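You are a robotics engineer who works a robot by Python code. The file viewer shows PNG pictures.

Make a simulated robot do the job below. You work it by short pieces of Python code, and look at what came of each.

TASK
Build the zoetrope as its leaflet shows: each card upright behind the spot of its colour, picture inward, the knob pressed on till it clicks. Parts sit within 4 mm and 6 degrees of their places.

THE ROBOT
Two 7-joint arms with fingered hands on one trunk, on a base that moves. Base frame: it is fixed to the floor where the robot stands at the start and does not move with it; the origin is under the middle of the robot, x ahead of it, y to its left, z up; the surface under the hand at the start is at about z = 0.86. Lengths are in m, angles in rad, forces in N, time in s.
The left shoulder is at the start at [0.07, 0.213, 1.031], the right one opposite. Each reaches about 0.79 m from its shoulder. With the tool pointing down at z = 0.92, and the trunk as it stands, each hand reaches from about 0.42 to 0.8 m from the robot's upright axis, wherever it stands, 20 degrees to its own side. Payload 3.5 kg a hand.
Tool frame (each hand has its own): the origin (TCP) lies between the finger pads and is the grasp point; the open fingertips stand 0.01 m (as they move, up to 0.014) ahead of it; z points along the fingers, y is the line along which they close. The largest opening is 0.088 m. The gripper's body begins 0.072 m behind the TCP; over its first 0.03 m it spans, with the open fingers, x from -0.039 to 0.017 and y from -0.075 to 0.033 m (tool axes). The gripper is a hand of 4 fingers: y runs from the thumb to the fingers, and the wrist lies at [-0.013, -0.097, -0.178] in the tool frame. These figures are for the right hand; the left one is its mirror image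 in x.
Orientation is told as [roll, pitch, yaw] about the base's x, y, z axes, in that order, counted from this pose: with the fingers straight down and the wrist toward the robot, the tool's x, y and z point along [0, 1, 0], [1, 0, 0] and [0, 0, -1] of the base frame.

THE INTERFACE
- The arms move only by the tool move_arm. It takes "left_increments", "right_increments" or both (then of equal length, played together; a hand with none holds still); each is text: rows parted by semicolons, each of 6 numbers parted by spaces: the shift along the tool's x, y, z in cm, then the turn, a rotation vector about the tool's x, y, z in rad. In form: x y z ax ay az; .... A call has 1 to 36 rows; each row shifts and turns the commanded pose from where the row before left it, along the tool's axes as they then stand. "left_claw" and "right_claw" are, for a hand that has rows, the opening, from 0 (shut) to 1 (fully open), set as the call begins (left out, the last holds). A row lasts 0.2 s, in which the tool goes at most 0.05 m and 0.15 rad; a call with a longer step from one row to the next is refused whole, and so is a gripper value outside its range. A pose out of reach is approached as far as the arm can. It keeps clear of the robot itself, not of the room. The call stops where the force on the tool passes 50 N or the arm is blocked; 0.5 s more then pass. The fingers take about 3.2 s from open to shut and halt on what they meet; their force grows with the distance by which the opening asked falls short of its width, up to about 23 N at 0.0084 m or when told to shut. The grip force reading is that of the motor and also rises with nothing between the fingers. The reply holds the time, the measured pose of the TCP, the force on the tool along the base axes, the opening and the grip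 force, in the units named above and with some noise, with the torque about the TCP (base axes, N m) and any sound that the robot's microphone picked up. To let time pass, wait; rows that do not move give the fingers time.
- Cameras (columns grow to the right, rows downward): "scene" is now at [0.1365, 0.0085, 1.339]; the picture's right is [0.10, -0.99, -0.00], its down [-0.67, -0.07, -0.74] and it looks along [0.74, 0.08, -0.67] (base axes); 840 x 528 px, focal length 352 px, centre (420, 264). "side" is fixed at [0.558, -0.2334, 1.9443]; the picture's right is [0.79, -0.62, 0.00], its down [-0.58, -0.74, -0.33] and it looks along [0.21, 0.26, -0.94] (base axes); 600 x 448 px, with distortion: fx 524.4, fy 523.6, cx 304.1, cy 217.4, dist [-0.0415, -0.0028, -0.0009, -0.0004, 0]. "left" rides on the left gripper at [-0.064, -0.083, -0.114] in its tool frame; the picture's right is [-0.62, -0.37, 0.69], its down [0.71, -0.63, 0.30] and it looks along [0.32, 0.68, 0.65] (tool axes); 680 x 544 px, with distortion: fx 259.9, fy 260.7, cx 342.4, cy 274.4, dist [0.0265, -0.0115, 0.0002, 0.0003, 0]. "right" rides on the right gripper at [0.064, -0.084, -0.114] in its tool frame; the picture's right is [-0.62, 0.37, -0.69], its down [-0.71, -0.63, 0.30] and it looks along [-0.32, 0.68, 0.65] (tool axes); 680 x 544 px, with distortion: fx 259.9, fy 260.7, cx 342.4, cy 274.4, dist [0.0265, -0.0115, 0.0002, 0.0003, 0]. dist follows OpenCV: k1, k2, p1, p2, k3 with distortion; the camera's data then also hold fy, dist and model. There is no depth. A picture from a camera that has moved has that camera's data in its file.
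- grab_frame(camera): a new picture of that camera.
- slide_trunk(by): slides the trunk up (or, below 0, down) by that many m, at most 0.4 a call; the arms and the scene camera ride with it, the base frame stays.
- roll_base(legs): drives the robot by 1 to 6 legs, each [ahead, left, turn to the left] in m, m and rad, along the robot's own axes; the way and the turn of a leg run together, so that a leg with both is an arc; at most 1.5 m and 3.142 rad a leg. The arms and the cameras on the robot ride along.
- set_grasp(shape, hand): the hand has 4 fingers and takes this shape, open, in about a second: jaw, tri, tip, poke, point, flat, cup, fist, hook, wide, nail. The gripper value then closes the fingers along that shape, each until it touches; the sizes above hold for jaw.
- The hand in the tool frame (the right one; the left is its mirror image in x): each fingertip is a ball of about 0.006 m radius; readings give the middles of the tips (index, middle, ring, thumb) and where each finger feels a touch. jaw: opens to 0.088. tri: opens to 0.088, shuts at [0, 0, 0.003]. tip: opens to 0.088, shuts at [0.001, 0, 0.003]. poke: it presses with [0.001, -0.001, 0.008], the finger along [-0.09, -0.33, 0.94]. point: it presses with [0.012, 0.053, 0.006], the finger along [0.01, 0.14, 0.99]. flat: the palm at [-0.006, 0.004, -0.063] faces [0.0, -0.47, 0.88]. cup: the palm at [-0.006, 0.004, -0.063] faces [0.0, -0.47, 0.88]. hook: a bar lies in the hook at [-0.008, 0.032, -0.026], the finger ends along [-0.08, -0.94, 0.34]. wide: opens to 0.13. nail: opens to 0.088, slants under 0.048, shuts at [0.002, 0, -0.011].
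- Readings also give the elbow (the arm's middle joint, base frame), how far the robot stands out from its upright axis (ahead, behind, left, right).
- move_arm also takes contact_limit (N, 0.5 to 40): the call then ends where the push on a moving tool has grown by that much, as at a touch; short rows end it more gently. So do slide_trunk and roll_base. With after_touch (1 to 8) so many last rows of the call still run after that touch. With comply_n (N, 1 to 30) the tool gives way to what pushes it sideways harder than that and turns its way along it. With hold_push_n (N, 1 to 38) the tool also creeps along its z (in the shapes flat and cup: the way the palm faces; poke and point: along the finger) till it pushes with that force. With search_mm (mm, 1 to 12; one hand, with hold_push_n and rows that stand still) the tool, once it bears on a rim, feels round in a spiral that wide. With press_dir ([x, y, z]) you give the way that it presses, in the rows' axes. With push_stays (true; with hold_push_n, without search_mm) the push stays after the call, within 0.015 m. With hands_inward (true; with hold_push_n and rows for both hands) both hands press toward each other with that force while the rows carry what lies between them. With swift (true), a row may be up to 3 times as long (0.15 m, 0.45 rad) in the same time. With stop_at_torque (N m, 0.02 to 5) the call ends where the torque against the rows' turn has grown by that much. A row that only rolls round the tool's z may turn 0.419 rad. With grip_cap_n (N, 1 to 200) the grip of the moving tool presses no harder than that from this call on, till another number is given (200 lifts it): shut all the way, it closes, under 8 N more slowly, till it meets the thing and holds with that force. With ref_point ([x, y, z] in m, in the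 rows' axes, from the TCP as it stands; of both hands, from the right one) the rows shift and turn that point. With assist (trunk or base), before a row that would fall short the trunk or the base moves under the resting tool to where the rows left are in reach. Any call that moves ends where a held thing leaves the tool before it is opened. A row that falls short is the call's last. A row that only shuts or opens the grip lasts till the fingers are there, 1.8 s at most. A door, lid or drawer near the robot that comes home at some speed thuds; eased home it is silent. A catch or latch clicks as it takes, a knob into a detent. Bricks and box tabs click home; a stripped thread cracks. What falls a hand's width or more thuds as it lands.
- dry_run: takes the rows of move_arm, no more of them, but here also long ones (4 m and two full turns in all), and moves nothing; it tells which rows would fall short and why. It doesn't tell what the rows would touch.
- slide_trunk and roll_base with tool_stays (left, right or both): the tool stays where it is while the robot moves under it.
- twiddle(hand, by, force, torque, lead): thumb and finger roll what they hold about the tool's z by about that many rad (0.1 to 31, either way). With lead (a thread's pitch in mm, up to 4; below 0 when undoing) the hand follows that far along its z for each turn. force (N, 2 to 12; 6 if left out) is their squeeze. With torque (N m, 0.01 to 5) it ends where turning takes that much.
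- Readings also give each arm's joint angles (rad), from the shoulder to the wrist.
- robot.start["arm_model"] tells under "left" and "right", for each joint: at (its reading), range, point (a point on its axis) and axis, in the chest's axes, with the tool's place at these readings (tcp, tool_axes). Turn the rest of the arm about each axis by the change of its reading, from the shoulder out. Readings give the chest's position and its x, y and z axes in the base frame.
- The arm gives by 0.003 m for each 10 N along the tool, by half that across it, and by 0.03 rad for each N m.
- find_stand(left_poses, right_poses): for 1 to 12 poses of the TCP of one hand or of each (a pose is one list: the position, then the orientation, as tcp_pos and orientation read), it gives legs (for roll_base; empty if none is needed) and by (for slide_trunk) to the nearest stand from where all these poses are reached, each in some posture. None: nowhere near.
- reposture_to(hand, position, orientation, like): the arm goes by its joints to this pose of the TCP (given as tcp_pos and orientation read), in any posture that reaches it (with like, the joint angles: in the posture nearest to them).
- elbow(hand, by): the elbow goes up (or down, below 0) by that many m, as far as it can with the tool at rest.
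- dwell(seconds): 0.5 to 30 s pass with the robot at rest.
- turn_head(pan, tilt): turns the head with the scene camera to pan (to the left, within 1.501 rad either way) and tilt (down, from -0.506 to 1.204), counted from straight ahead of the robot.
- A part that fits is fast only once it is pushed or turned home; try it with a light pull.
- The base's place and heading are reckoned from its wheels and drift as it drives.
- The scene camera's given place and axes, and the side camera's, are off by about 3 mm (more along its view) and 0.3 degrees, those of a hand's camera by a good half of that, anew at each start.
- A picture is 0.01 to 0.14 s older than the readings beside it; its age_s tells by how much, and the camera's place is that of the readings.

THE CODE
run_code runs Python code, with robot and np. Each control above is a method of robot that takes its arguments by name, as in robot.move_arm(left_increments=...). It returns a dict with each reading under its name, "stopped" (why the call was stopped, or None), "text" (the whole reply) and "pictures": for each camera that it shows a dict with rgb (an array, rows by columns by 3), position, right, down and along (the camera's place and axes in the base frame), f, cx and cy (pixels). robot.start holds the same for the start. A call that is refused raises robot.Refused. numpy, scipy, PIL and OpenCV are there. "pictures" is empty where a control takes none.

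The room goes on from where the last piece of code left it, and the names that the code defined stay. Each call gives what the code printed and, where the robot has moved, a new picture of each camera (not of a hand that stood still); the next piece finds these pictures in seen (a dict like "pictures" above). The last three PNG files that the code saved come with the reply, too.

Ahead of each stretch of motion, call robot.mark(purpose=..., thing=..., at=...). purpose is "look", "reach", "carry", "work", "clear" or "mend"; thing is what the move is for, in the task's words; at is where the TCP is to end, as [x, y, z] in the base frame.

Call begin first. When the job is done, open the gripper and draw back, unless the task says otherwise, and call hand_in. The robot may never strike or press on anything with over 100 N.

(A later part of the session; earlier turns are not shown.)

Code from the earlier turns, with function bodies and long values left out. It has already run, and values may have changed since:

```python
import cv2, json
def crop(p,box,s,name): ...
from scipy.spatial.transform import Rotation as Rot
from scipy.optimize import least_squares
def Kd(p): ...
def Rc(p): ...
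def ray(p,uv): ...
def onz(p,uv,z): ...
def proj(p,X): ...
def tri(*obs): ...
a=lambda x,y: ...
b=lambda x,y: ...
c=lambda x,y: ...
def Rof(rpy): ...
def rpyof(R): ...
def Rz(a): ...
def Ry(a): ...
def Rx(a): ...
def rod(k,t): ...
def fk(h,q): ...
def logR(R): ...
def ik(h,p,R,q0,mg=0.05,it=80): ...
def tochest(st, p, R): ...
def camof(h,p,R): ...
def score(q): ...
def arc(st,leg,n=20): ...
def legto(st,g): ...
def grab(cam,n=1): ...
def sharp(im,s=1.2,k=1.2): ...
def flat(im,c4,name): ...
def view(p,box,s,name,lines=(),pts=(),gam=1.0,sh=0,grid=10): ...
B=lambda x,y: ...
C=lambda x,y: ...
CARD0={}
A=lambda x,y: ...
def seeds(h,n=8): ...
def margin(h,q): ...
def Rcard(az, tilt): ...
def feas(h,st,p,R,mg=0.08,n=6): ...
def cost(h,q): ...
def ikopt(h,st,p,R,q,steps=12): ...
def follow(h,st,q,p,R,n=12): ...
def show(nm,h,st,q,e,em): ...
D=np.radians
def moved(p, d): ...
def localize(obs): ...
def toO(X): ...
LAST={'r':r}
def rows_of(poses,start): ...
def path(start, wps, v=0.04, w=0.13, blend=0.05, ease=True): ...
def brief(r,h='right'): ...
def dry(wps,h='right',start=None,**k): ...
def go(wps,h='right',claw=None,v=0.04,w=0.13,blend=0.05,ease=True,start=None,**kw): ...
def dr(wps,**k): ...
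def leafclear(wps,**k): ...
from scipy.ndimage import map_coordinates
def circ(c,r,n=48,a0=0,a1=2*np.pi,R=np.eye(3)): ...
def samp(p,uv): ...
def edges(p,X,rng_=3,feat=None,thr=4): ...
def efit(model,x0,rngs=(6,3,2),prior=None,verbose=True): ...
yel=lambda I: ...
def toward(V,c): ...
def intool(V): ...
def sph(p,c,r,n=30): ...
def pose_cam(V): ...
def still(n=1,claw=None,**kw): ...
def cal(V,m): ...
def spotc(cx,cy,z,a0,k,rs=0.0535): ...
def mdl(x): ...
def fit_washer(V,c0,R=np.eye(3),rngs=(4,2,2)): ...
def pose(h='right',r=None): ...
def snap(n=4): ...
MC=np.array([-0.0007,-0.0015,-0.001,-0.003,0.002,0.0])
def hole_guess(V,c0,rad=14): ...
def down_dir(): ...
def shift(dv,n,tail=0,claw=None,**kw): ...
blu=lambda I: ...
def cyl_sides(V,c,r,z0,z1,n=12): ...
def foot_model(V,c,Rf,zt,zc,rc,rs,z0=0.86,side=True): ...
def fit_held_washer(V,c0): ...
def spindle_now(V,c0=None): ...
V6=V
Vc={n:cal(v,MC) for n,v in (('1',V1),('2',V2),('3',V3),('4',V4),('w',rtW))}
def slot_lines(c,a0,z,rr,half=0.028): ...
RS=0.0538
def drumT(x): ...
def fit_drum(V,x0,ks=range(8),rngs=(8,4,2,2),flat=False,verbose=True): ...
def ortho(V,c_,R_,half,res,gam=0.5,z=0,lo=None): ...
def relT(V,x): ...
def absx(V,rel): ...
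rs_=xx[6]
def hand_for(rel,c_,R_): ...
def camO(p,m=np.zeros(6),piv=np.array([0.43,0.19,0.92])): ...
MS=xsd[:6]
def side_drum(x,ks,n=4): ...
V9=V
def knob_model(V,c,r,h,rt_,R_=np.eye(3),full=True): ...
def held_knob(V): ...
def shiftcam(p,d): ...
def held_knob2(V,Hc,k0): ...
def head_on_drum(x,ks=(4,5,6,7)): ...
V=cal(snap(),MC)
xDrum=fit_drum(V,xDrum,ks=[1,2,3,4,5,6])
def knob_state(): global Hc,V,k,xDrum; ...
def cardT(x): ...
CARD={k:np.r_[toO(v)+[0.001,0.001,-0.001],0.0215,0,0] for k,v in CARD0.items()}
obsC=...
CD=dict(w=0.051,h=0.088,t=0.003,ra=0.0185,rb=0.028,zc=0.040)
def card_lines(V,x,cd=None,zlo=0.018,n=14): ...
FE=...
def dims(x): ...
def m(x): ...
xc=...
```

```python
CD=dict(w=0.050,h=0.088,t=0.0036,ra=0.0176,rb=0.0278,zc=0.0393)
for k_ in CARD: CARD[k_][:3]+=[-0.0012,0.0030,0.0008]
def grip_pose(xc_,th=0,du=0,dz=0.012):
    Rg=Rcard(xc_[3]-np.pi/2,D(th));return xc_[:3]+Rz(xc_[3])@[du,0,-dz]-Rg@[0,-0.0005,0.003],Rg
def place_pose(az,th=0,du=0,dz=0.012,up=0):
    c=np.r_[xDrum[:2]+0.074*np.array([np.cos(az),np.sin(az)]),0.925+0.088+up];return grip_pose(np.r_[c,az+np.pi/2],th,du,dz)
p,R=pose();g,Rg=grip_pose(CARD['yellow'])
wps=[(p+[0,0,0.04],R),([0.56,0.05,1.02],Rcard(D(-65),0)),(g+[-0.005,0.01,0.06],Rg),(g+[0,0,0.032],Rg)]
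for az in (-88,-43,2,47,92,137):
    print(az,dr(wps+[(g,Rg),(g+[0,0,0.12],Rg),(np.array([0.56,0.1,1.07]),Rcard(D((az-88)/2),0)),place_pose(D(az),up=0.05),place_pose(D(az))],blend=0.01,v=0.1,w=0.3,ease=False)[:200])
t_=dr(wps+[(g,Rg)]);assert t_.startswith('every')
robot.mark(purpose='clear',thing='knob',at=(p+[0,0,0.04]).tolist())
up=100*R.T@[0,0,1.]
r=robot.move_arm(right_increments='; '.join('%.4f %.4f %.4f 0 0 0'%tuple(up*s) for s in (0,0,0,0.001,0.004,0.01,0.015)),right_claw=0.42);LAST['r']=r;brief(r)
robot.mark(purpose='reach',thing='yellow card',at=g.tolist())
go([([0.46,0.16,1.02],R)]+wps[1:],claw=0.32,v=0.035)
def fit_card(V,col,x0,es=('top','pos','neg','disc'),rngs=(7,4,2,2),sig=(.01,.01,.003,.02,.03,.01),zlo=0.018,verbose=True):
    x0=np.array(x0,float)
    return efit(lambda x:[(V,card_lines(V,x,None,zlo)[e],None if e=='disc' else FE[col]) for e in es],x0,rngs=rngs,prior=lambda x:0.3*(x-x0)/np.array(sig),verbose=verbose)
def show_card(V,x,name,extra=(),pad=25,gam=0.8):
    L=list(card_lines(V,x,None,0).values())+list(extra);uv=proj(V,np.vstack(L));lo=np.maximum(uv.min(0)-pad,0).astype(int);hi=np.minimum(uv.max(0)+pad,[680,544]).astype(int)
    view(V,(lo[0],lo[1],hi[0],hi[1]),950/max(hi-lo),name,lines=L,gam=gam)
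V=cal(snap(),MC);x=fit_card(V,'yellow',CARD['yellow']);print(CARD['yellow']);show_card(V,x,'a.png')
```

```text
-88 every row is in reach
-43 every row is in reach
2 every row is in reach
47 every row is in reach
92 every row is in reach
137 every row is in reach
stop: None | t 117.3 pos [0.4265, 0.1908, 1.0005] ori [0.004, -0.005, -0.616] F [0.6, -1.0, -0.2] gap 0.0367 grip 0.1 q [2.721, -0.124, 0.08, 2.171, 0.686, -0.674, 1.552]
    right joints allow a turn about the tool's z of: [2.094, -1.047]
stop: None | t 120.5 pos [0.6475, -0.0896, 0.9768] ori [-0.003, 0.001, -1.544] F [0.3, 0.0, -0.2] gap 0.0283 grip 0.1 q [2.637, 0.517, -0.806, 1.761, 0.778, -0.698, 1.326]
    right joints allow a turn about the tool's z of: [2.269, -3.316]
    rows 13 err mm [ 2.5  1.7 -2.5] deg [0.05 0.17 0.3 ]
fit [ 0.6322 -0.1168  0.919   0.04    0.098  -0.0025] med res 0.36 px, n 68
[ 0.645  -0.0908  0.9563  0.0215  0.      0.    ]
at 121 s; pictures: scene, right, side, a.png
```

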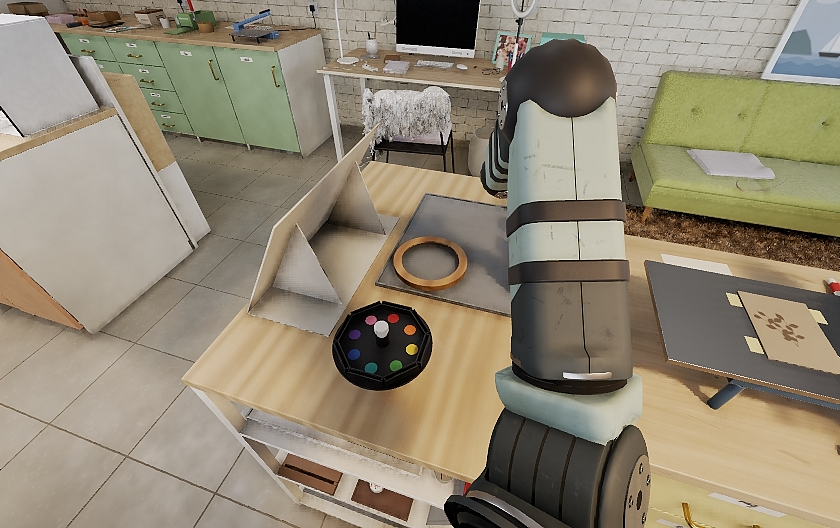

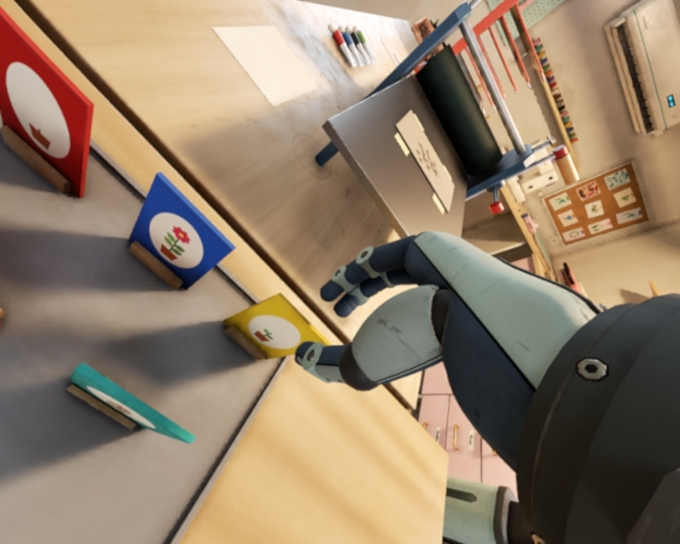

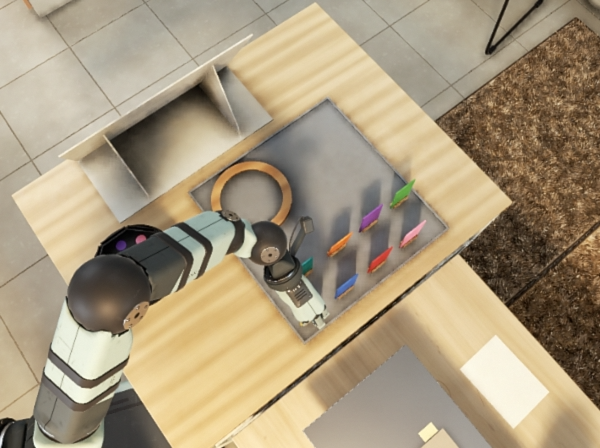

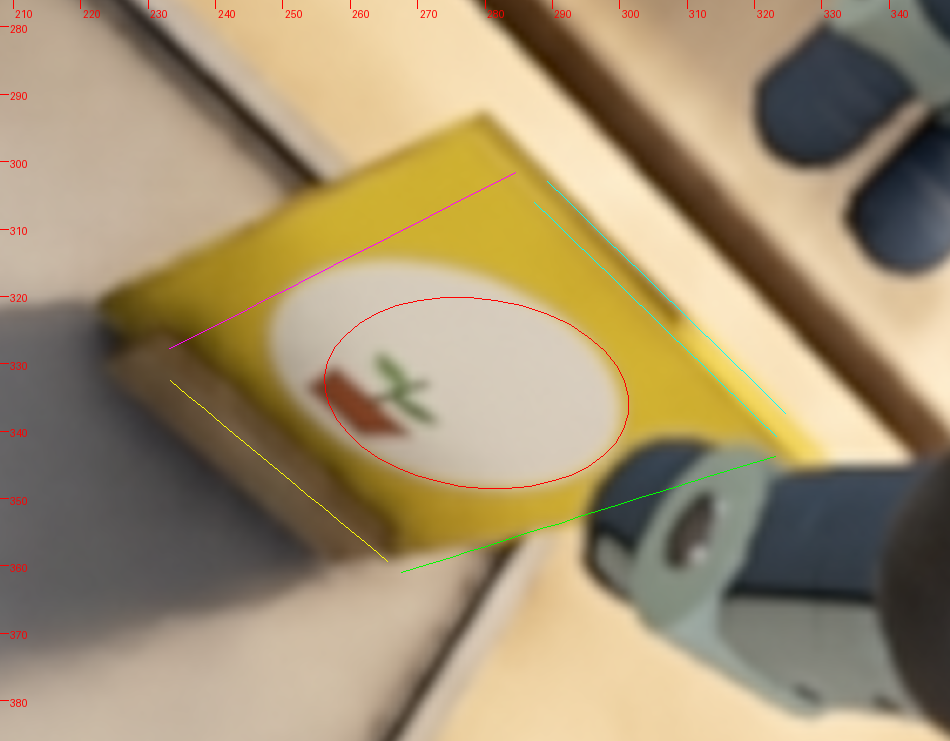

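```python
VY=V
view(V,(0,0,360,460),3,'a.png',lines=sum([list(card_lines(V,CARD[k_],None,0).values())[:5] for k_ in ('yellow','blue','red','teal')],[]),grid=20)
print(V['pose_cam'][0],V['pose'][0],logR(V['pose_cam'][1]@V['pose'][1].T))
for col,es in (('yellow',('top','pos','disc')),('blue',('top','pos','neg','disc')),('red',('top','neg','disc'))):
    x=fit_card(V,col,CARD[col],es,sig=(.01,.01,.0002,.002,.002,.001));print(col,(x-CARD[col])*1e3)
```

```text
[ 0.6477 -0.0899  0.9767] [ 0.6475 -0.0896  0.9768] [-0.0013 -0.0003  0.    ]
fit [ 0.65   -0.0921  0.9563  0.0212 -0.0067  0.0001] med res 0.20 px, n 77
yellow [ 5.0484 -1.2617 -0.0044 -0.3064 -6.7388  0.0712]
fit [ 0.7369 -0.0903  0.957   0.022  -0.006  -0.0049] med res 0.13 px, n 100
blue [ 3.7406 -1.4758  0.9904  0.5269 -6.0182 -4.9027]
fit [ 0.8248 -0.0892  0.9564  0.0217 -0.0028 -0.0009] med res 0.19 px, n 79
red [ 3.3546 -2.0811 -0.0999  0.161  -2.7755 -0.9164]
at 121 s; pictures: a.png
```

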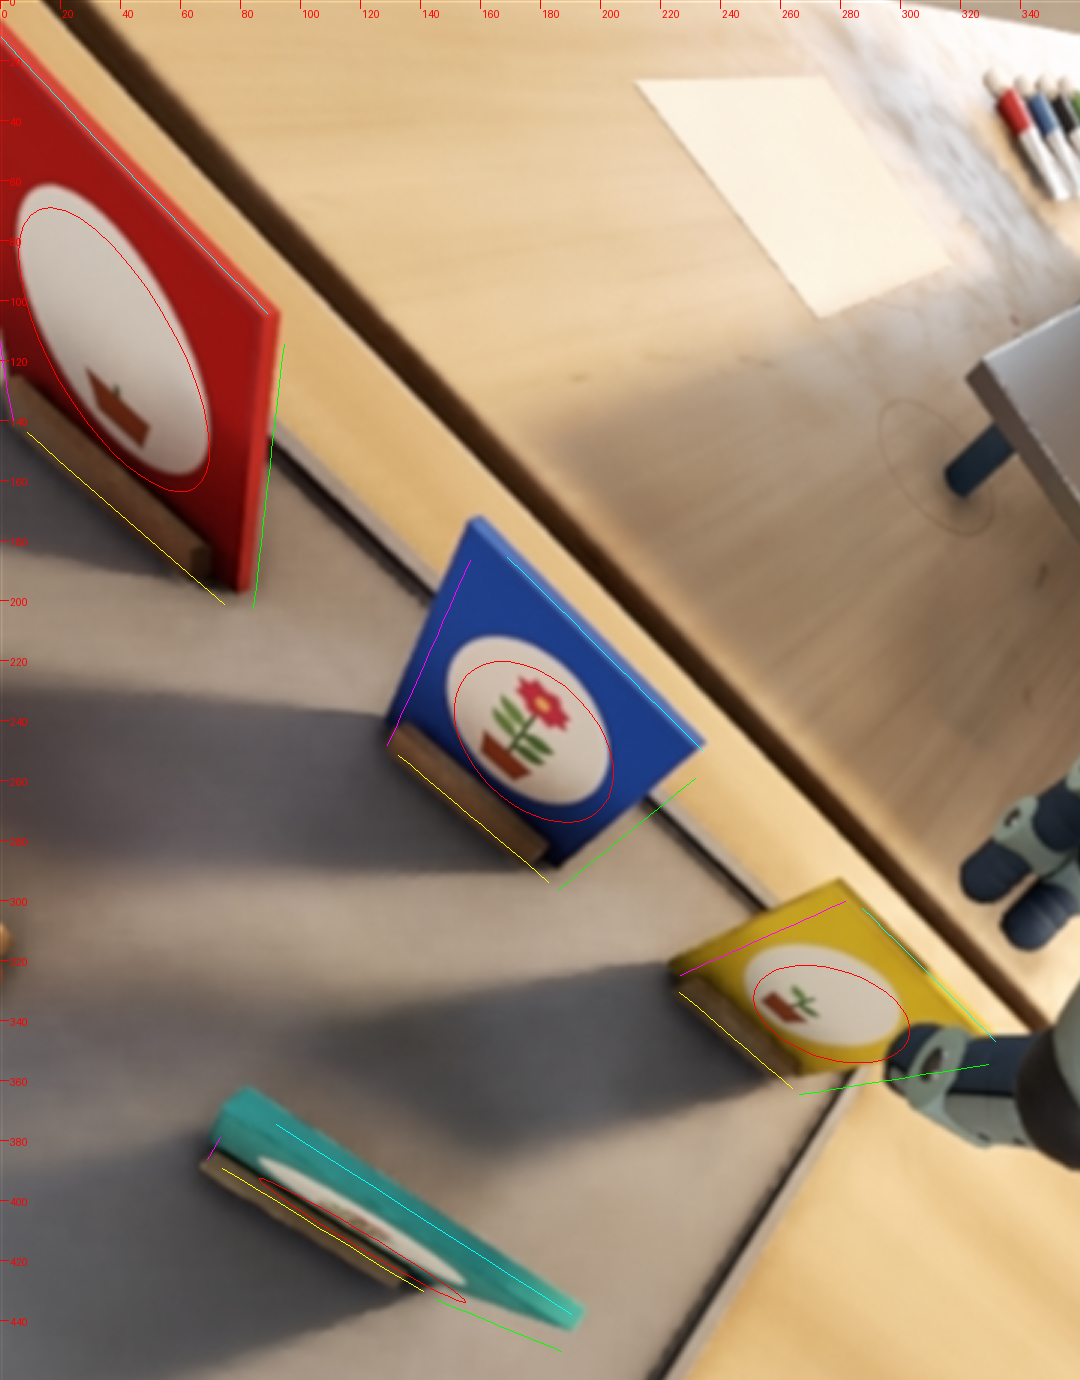

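```python
SIGH=(.01,.01,.0002,.002,.002,.001)
for k_ in CARD: CARD[k_][:3]+=[0.0038,-0.0015,0.0002]
x=fit_card(V,'yellow',CARD['yellow'],('top','pos','disc'),sig=SIGH);assert np.abs(x-CARD['yellow'])[:3].max()<0.003
g,Rg=grip_pose(x)
go([(g+[0,0,0.018],Rg),(g,Rg)],v=0.008,blend=0.005,claw=0.24)
V=cal(snap(),MC);x=fit_card(V,'yellow',x,('top','pos','disc'),sig=SIGH,rngs=(4,2,2));p,R=V['pose'];ct=R.T@(x[:3]-p);print('card top in tool',ct,LAST['r']['right_fingertips'])
if abs(ct[1])<0.0025:
    still(3,claw=0.0,grip_cap_n=7);print(LAST['r']['right_fingertips'])
    V=cal(snap(),MC);x=fit_card(V,'yellow',x,('top','pos','disc'),sig=(.01,.01,.0002,.02,.02,.01),rngs=(4,2,2))
show_card(V,x,'a.png')
```

```text
fit [ 0.65   -0.092   0.9565  0.0215 -0.0078 -0.    ] med res 0.18 px, n 75
stop: None | t 122.7 pos [0.6489, -0.0939, 0.948] ori [0.004, 0.002, -1.552] F [0.3, 0.0, 1.3] gap 0.0218 grip 0.0 q [2.601, 0.581, -0.78, 1.759, 0.763, -0.637, 1.379]
    right joints allow a turn about the tool's z of: [2.269, -3.491]
    rows 6 err mm [-1.2 -1.4  0.5] deg [ 0.12 -0.23 -0.15]
fit [ 0.65   -0.0926  0.9566  0.0204 -0.0039 -0.0006] med res 0.18 px, n 72
card top in tool [ 0.0011 -0.0013 -0.0086] [[0.0071, 0.0167, 0.0031], [-0.0072, 0.0169, 0.0039], [-0.0208, -0.0064, -0.0463], [-0.0003, -0.0171, 0.0019]]
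stop: None | t 124.8 pos [0.6488, -0.094, 0.9481] ori [0.004, 0.002, -1.552] F [-0.5, -1.4, -0.2] gap 0.0008 grip 7.5 q [2.601, 0.579, -0.78, 1.759, 0.764, -0.637, 1.379]
    right_mean force: [0.03, 0.02, 0.2]
    right_touch: [[0.0068, -0.0006, 0.0052], [-0.0083, 0.0003, 0.0039], -, [-0.0002, -0.0031, 0.0019]]
    right joints allow a turn about the tool's z of: [2.269, -3.491]
[[0.0068, 0.0031, 0.0039], [-0.0084, 0.0031, 0.003], [-0.0208, -0.0062, -0.0526], [0.0011, -0.0077, 0.0021]]
fit [ 0.647  -0.092   0.9567  0.0159  0.0002 -0.0254] med res 0.24 px, n 63
at 125 s; pictures: scene, right, side, a.png
```

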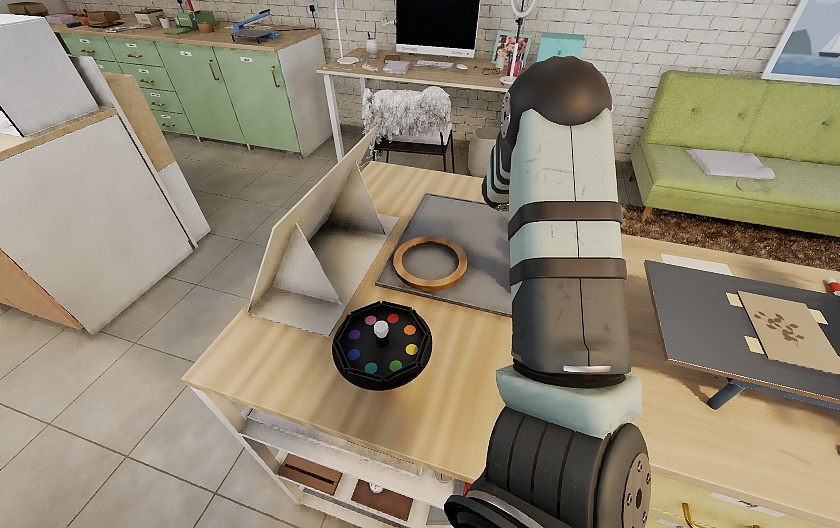

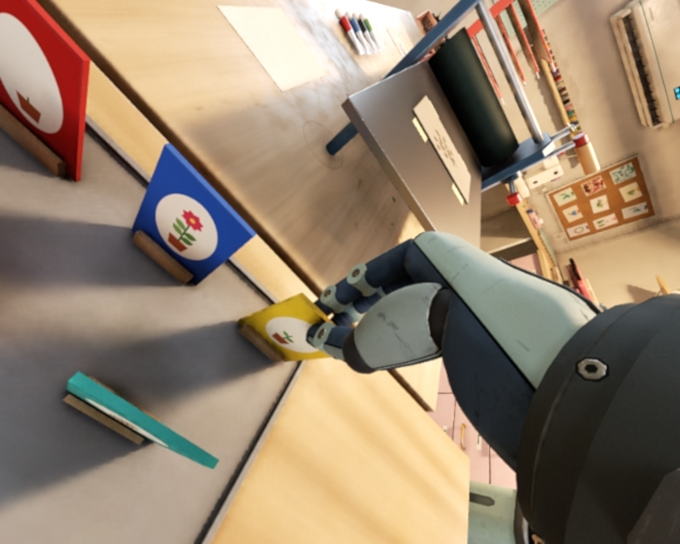

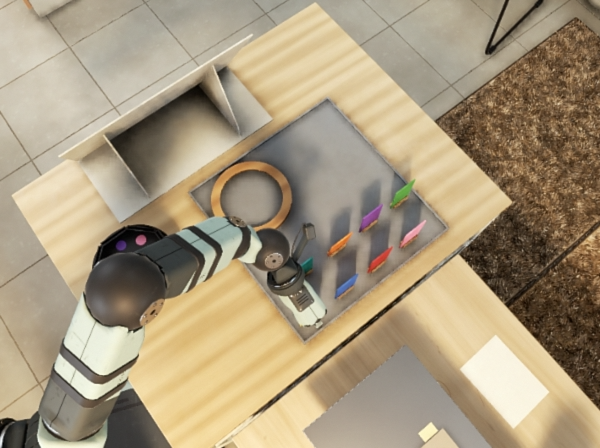

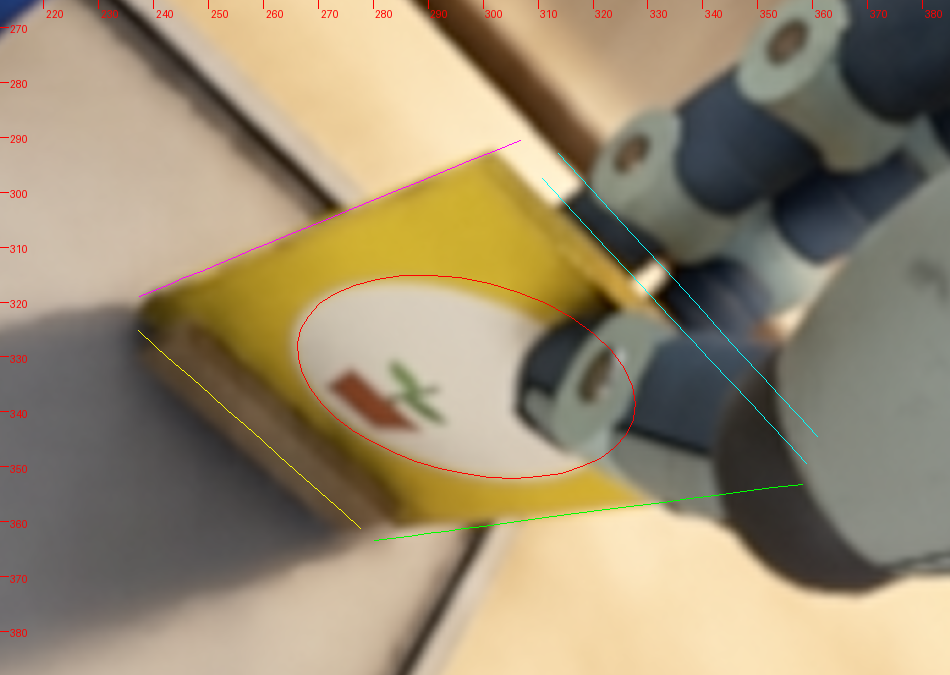

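```python
HANDM=np.array([(311,300),(318,291),(330,280),(680,200),(680,544),(380,380),(350,368),(328,360),(312,350),(304,342),(304,333),(312,323),(322,319),(330,322),(332,320),(322,310)],np.float32)
def unmasked(V,X):
    return np.array([cv2.pointPolygonTest(HANDM,(float(u),float(v)),True)<-1.5 for u,v in proj(V,X)])
def fit_held(V,col,x0,es=('top','pos','neg','bot','disc'),rngs=(5,3,2,2),sig=(.005,.005,.005,.05,.05,.05),zlo=0.003,verbose=True,extra=None,cd=None):
    x0=np.array(x0,float);x=x0.copy()
    for rg in rngs:
        L=card_lines(V,x,cd,zlo,24);E={}
        for e in es:
            pt,n,ok=edges(V,L[e],rg,None if e=='disc' else FE[col]);E[e]=(pt,n,ok&unmasked(V,L[e]))
        def f(x):
            L=card_lines(V,x,cd,zlo,24);o=[((proj(V,L[e])-pt)*n).sum(1)[ok] for e,(pt,n,ok) in E.items()]
            o=np.concatenate(o);fs=max(0.3,rg/4);o=np.sign(o)*fs*np.sqrt(np.log1p((o/fs)**2))
            return np.r_[o,0.5*(x-x0)/np.array(sig),[] if extra is None else extra(x)]
        s=least_squares(f,x,x_scale=[.001]*3+[.01]*3);x=s.x
    if verbose: print('card',x,'res %.2f'%np.median(np.abs(s.fun)),{e:int(v[2].sum()) for e,v in E.items()})
    return x
x0=np.array([0.65,-0.0926,0.9566,0.0204,-0.0039,-0.0006])
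x=fit_held(V,'yellow',x0,('top','pos','neg','disc'),zlo=0.015)
show_card(V,x0,'a.png');show_card(V,x,'b.png')
```

```text
card [ 0.6478 -0.091   0.9526  0.0191 -0.0461 -0.0001] res 0.14 {'top': 6, 'pos': 30, 'neg': 17, 'disc': 28}
at 125 s; pictures: a.png, b.png
```

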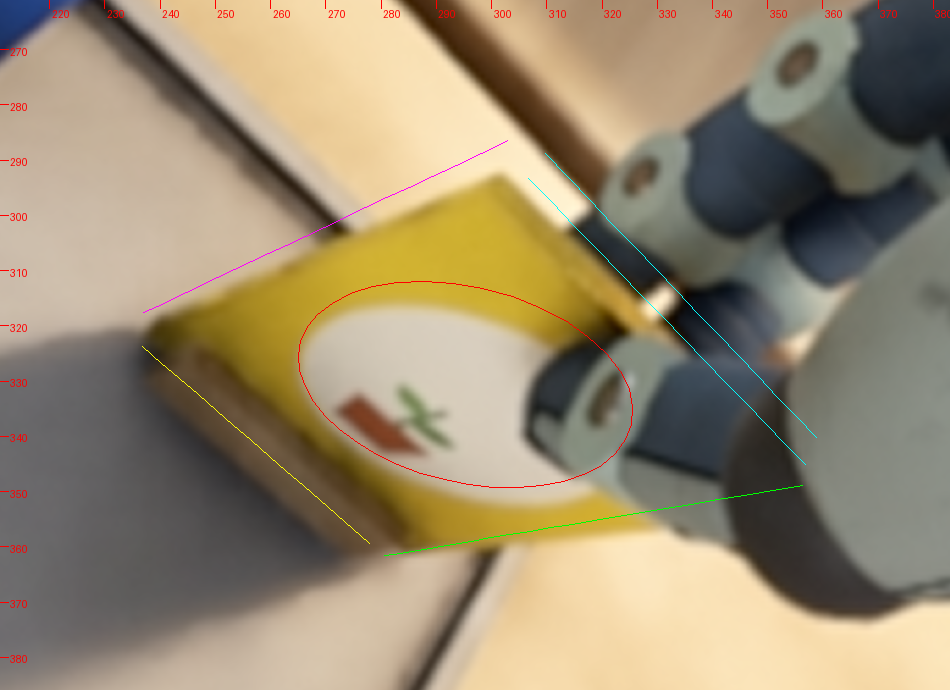

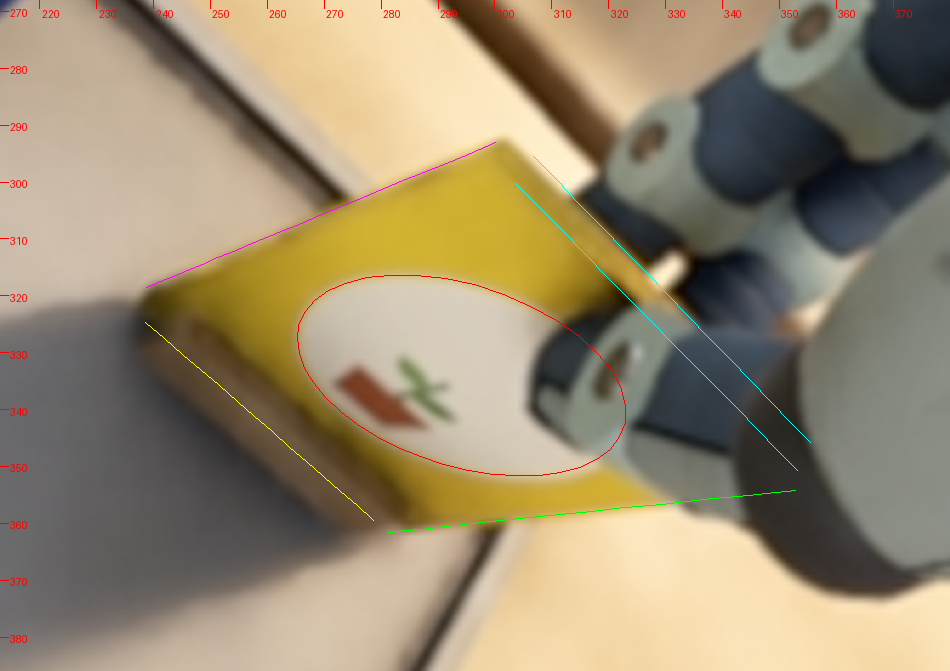

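```python
def card_rel(V,x): p,R=V['pose'];c,R_=cardT(x);return R.T@(c-p),R.T@R_
def card_abs(V,rel):
    p,R=V['pose'];R_=R@rel[1];e=Rot.from_matrix(R_).as_euler('ZXY');return np.r_[p+R@rel[0],e]
def hold_con(V,h0,s=0.0002):
    p,R=V['pose']
    def ex(x): c,R_=cardT(x);return [0.5*((c-p)@R_[:,2]-h0)/s]
    return ex
p,R=V['pose'];H0=0.9566-p[2]
x=fit_held(V,'yellow',x,('top','pos','neg','disc'),zlo=0.015,extra=hold_con(V,H0));relC=card_rel(V,x);print(relC[0])
def slotT(xD,k,up):
    c_,R_=drumT(xD);Rk_=R_@Rz(k*np.pi/4);return c_+Rk_@[0.074,0,0.088+up],Rk_@Rz(np.pi/2)
xD0=np.r_[xDrum[:4],0,0]
tg,Rt=hand_for(relC,*slotT(xD0,0,0.0135+0.014))
wps=[(p+[0,0,0.035],R),(p+[-0.03,0.01,0.075],R),(tg+[0.03,-0.03,0.025],Rt),(tg,Rt)]
t_=dr(wps+[(tg-[0,0,0.03],Rt)]);print(t_);assert t_.startswith('every')
robot.mark(purpose='carry',thing='yellow card',at=(tg-[0,0,0.0275]).tolist())
go(wps[:1],v=0.012);go(wps[1:],v=0.035)
V=cal(snap(),MC);xDrum=fit_drum(V,xDrum,ks=[1,2,3,4,5,6,7]);x=fit_held(V,'yellow',card_abs(V,relC),extra=hold_con(V,H0))
def slot_box(xD,k,z=0.0135):
    c_,R_=drumT(xD);Rk_=R_@Rz(k*np.pi/4);return c_+np.array([[0.0714,-0.0272,z],[0.0714,0.0272,z],[0.0766,0.0272,z],[0.0766,-0.0272,z],[0.0714,-0.0272,z]])@Rk_.T
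show_card(V,x,'a.png',extra=[slot_box(xDrum,0),slot_box(xDrum,1)],gam=0.6)
```

```text
card [ 0.6488 -0.089   0.9563  0.0433 -0.0502  0.0018] res 0.20 {'top': 1, 'pos': 30, 'neg': 16, 'disc': 25}
[ 0.0002 -0.005  -0.0082]
every row is in reach
stop: None | t 126.2 pos [0.6473, -0.0931, 0.983] ori [0.004, 0.002, -1.551] F [0.3, -0.2, -0.6] gap 0.0004 grip 6.8 q [2.651, 0.51, -0.824, 1.759, 0.78, -0.705, 1.318]
    right_touch: [[0.0063, -0.0014, 0.0029], [-0.0083, -0.0003, 0.0028], -, [0.0, -0.0035, 0.0011]]
    right joints allow a turn about the tool's z of: [2.269, -3.316]
    rows 5 err mm [-1.5  0.9 -0.1] deg [-0.   -0.    0.06]
stop: None | t 129.6 pos [0.4265, 0.1154, 1.0343] ori [0.002, 0.05, -1.567] F [0.1, -0.1, 1.0] gap 0.0004 grip 7.2 q [2.82, 0.112, -0.035, 2.117, 0.822, -1.134, 2.065]
    right_touch: [[0.0072, -0.0014, 0.0031], [-0.0074, 0.0002, 0.003], -, [0.0002, -0.0024, 0.0021]]
    right joints allow a turn about the tool's z of: [1.222, -1.047]
    rows 11 err mm [1.2 1.3 1.5] deg [-0.13  0.15 -0.1 ]
fit [ 0.4248  0.1939  0.9249 -1.541   0.003  -0.0035] med res 0.08 px, n 148
card [0.4279 0.1196 1.0427 0.1674 0.0037 0.0418] res 0.21 {'top': 1, 'pos': 30, 'neg': 13, 'bot': 12, 'disc': 18}
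at 130 s; pictures: scene, right, side, a.png
```

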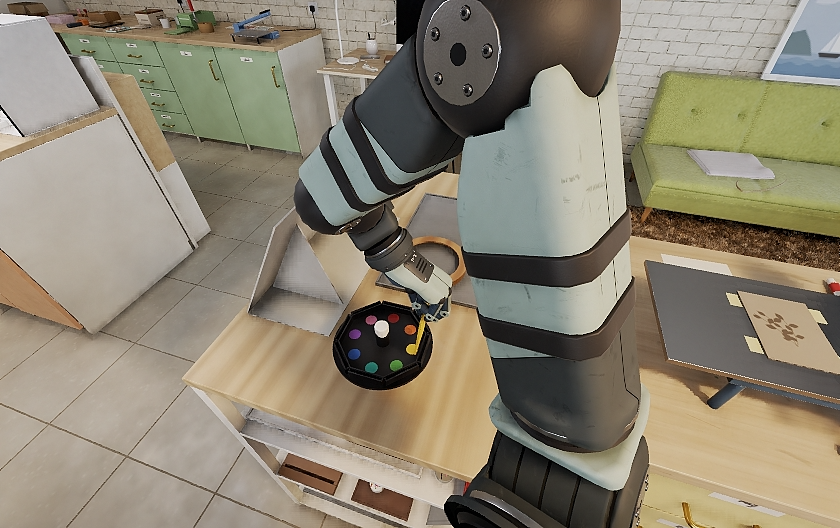

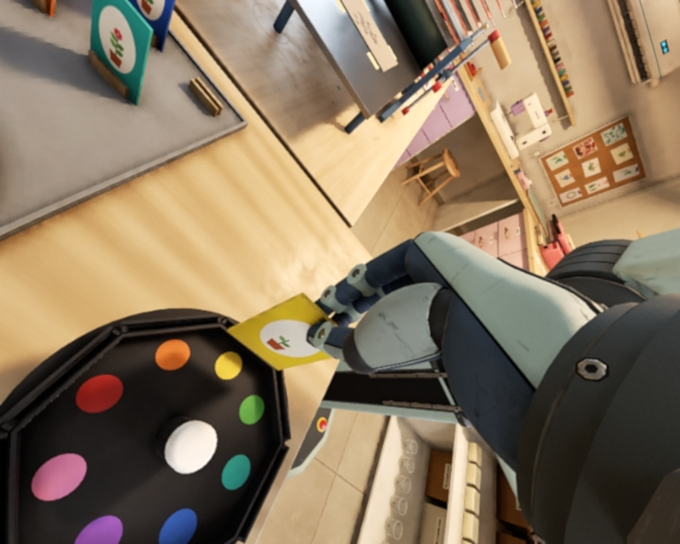

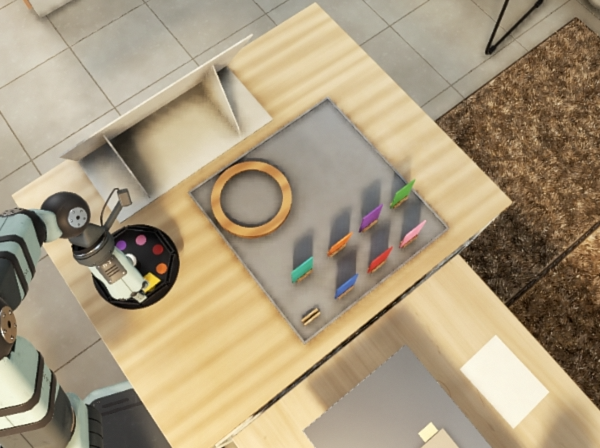

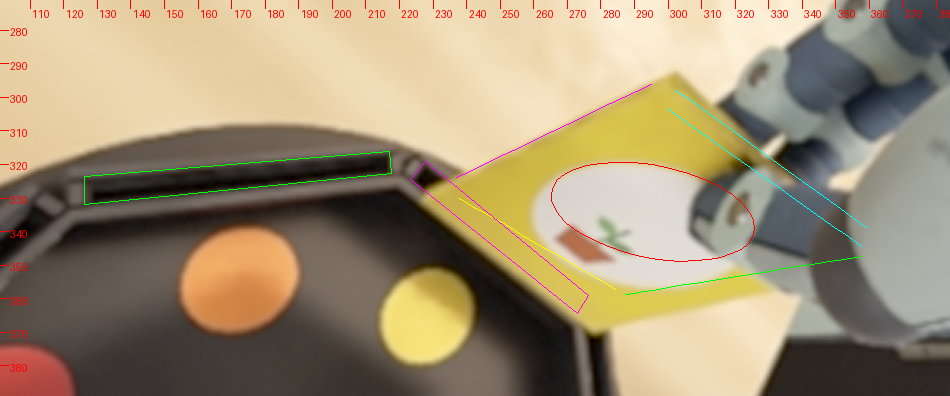

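```python
def x_of(c,R_): return np.r_[c,Rot.from_matrix(R_).as_euler('ZXY')]
def coarse(V,col,x0):
    c,R_=cardT(x0);piv=c-R_[:,2]*0.012;a_=np.linspace(0,2*np.pi,36);w,h=CD['w']/2,CD['h']
    ell=lambda d:np.c_[(CD['ra']+d)*np.cos(a_),0*a_+.0018,-CD['zc']+(CD['rb']+d)*np.sin(a_)]
    def box(d): z=np.linspace(-0.006,-h+.004,12);u=np.linspace(-w+.004,w-.004,10);return np.vstack([np.c_[0*z+w+d,0*z,z],np.c_[0*z-w-d,0*z+.0018,z],np.c_[u,0*u+.0018,0*u-h-d]])
    Pin=np.vstack([ell(0.002),box(-0.002)]);Pout=np.vstack([ell(-0.002),box(0.003)]);best=(-1e9,None)
    F=cv2.GaussianBlur(FE[col](V['f32']/(V['f32'].sum(2,keepdims=True)+30)).astype(np.float32),(0,0),0.8);um=unmasked(V,c+Pin@R_.T);Pall=np.vstack([Pin[um],Pout[um]]);n=um.sum()
    for le in np.arange(-0.24,0.241,0.015):
        for tu in np.arange(-0.09,0.091,0.018):
            for dy in (-0.002,0,0.002):
                Q=R_@Rx(le)@Ry(tu);c2=piv+Q[:,2]*0.012+R_[:,1]*dy;uv=proj(V,c2+Pall@Q.T);f_=map_coordinates(F,uv[:,::-1].T,order=1,mode='nearest');s=np.clip(f_[:n]-f_[n:],-0.1,0.1).sum()
                if s>best[0]:best=(s,x_of(c2,Q))
    return best[1]
def in_slot(x,xD,k):
    c,R_=cardT(x);c_,Rd=drumT(xD);Rk_=Rd@Rz(k*np.pi/4);b_=Rk_.T@(c-R_[:,2]*CD['h']-c_)-[0.074,0,0];e=Rot.from_matrix((Rk_@Rz(np.pi/2)).T@R_).as_euler('ZXY')
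    print('   bottom: radial %.1f tang %.1f height %.1f mm; yaw %.1f lean %.1f turn %.1f deg'%(*(b_*1e3),*np.degrees(e)));return b_,e
x=fit_held(V,'yellow',coarse(V,'yellow',card_abs(V,relC)),extra=hold_con(V,H0));in_slot(x,xDrum,0)
xfree=fit_held(V,'yellow',x,sig=(.05,.05,.05,.5,.5,.5));in_slot(xfree,xDrum,0)
show_card(V,x,'a.png',extra=[slot_box(xDrum,0)],gam=0.6)
Hc=head_on_drum(xDrum,(1,2,3,4,5,6,7));view(Hc,(390,295,460,380),12,'b.png',lines=list(card_lines(Hc,x,None,0).values())+[slot_box(xDrum,0)],gam=0.7)
def side_on_drum(x,ks):
    q=camO(grab('side',4),MS);c_,R_=drumT(x)
    d=efit(lambda d:[(shiftcam(q,np.r_[d,0]),c_+circ(spotc(0,0,0,0,k,RS),rs_,16)@R_.T,None,12) for k in ks],[0,0],rngs=(3,2));return shiftcam(q,np.r_[d,0])
Sc=side_on_drum(xDrum,(1,2,3));view(Sc,(115,255,180,315),15,'c.png',lines=list(card_lines(Sc,x,None,0).values())[:4]+[slot_box(xDrum,0)],gam=0.7)
```

```text
card [ 0.4271  0.1203  1.0432  0.0601  0.0893 -0.0058] res 0.20 {'top': 2, 'pos': 30, 'neg': 19, 'bot': 24, 'disc': 25}
   bottom: radial -8.4 tang 0.4 height 30.9 mm; yaw 1.7 lean 5.0 turn -0.1 deg
card [ 0.4266  0.1195  1.0413  0.0526  0.0921 -0.0043] res 0.20 {'top': 2, 'pos': 30, 'neg': 20, 'bot': 24, 'disc': 26}
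   bottom: radial -7.8 tang -0.2 height 29.0 mm; yaw 1.3 lean 5.1 turn -0.0 deg
fit [0.0029 0.001 ] med res 0.09 px, n 110
fit [0.0017 0.0011] med res 0.08 px, n 48
at 130 s; pictures: a.png, b.png, c.png
```

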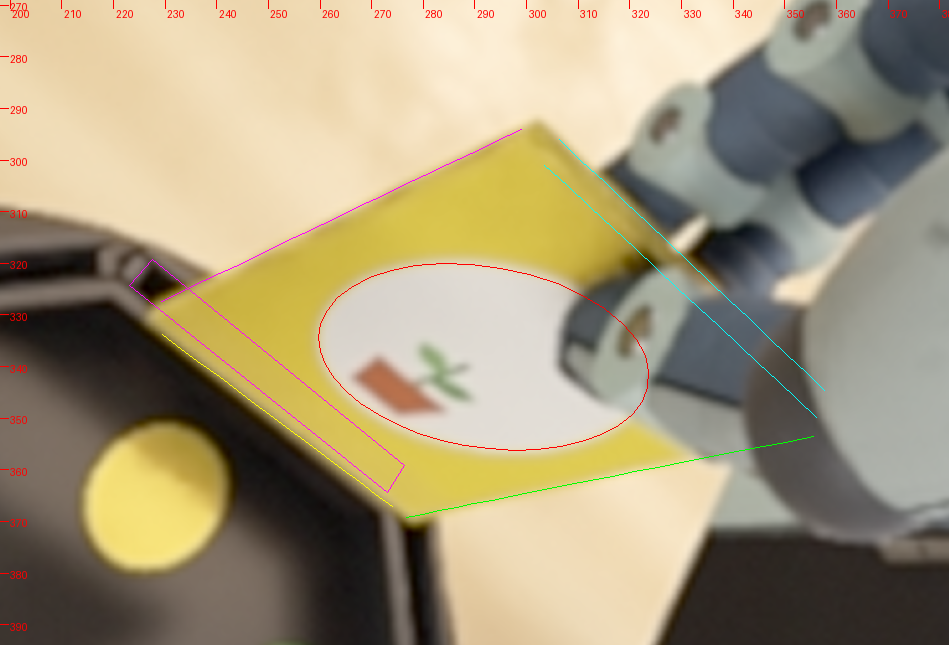

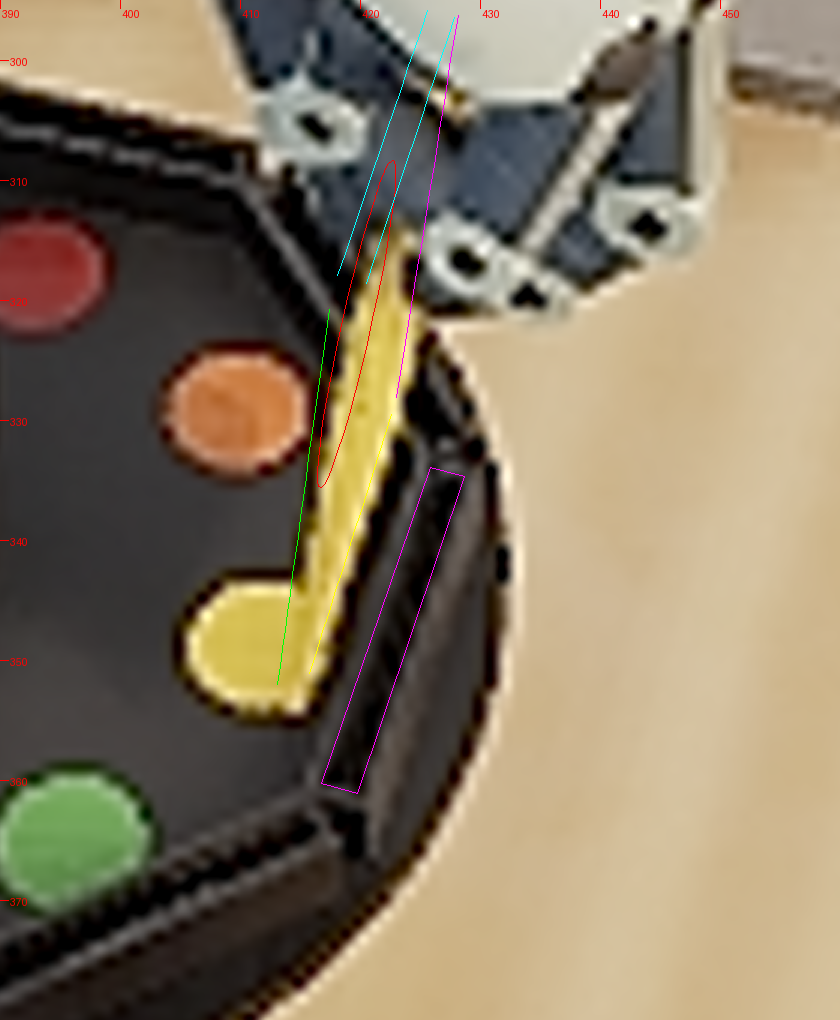

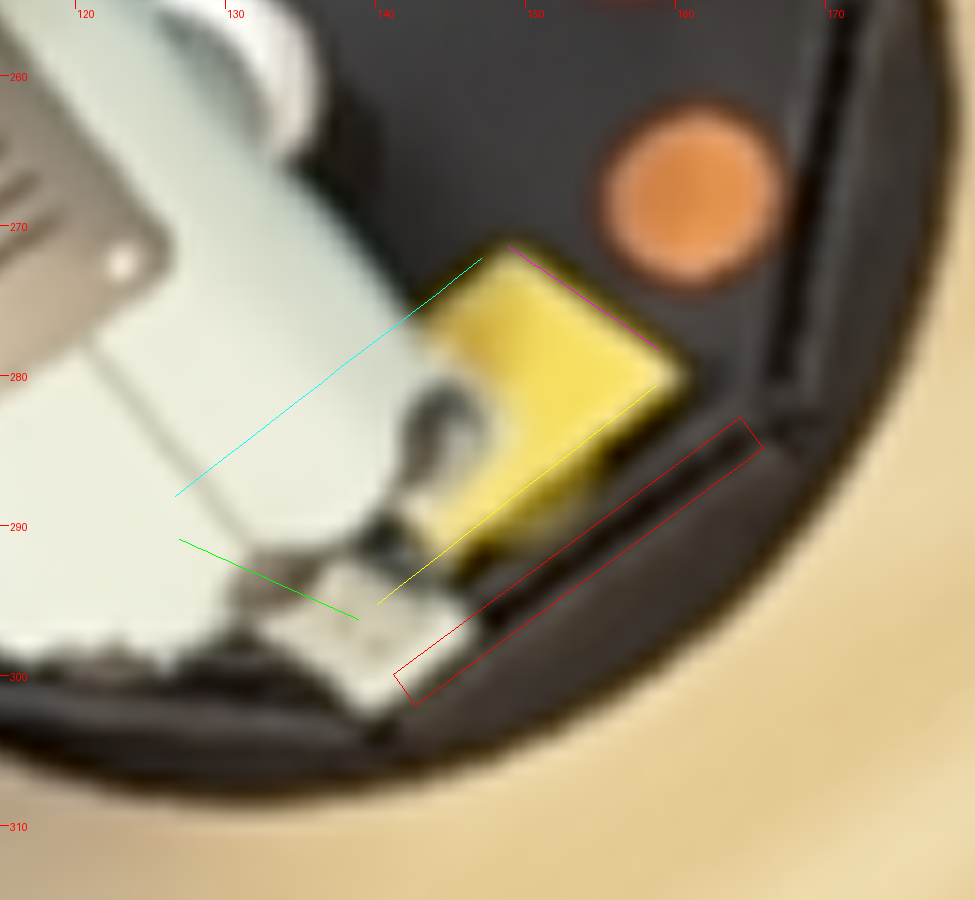

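```python
def dims6(x): return dict(w=x[0],h=x[1],t=x[2],ra=x[3],rb=x[4],zc=x[5])
def m(y):
    cd=dims6(y[6:]);L=card_lines(V,y[:6],cd,0.003,24);LH=card_lines(Hc,y[:6],cd,0.003,24);LS=card_lines(Sc,y[:6],cd,0.003,24);f=FE['yellow']
    return [(V,L['pos'],f),(V,L['neg'][13:],f),(V,L['bot'],f),(V,L['disc'][17:]),(V,L['disc'][:5]),(V,L['top'][:4],f),(Hc,LH['bot'],f),(Hc,LH['neg'][5:20],f),(Hc,LH['pos'][22:],f),(Sc,LS['bot'][8:],f),(Sc,LS['pos'],f),(Sc,LS['top'][19:],f)]
y=efit(m,np.r_[xfree,0.0505,0.089,0.0036,0.0178,0.028,0.0397],rngs=(3,2,2));in_slot(y[:6],xDrum,0)
L=[q[1] for q in m(y)]
view(V,(210,275,360,385),7,'a.png',lines=L[:6],gam=0.7);view(Hc,(390,295,460,380),10,'b.png',lines=L[6:9],gam=0.7);view(Sc,(115,255,180,315),12,'c.png',lines=L[9:],gam=0.7)
print(card_rel(V,y[:6])[0])
```

```text
fit [ 0.4259  0.1191  1.0427  0.0662  0.0876 -0.0058  0.0518  0.0919  0.0027  0.0182  0.0299  0.0411] med res 0.19 px, n 195
   bottom: radial -7.1 tang -0.8 height 30.3 mm; yaw 2.1 lean 4.9 turn -0.1 deg
[-0.0006 -0.0042 -0.0082]
at 130 s; pictures: a.png, b.png, c.png
```

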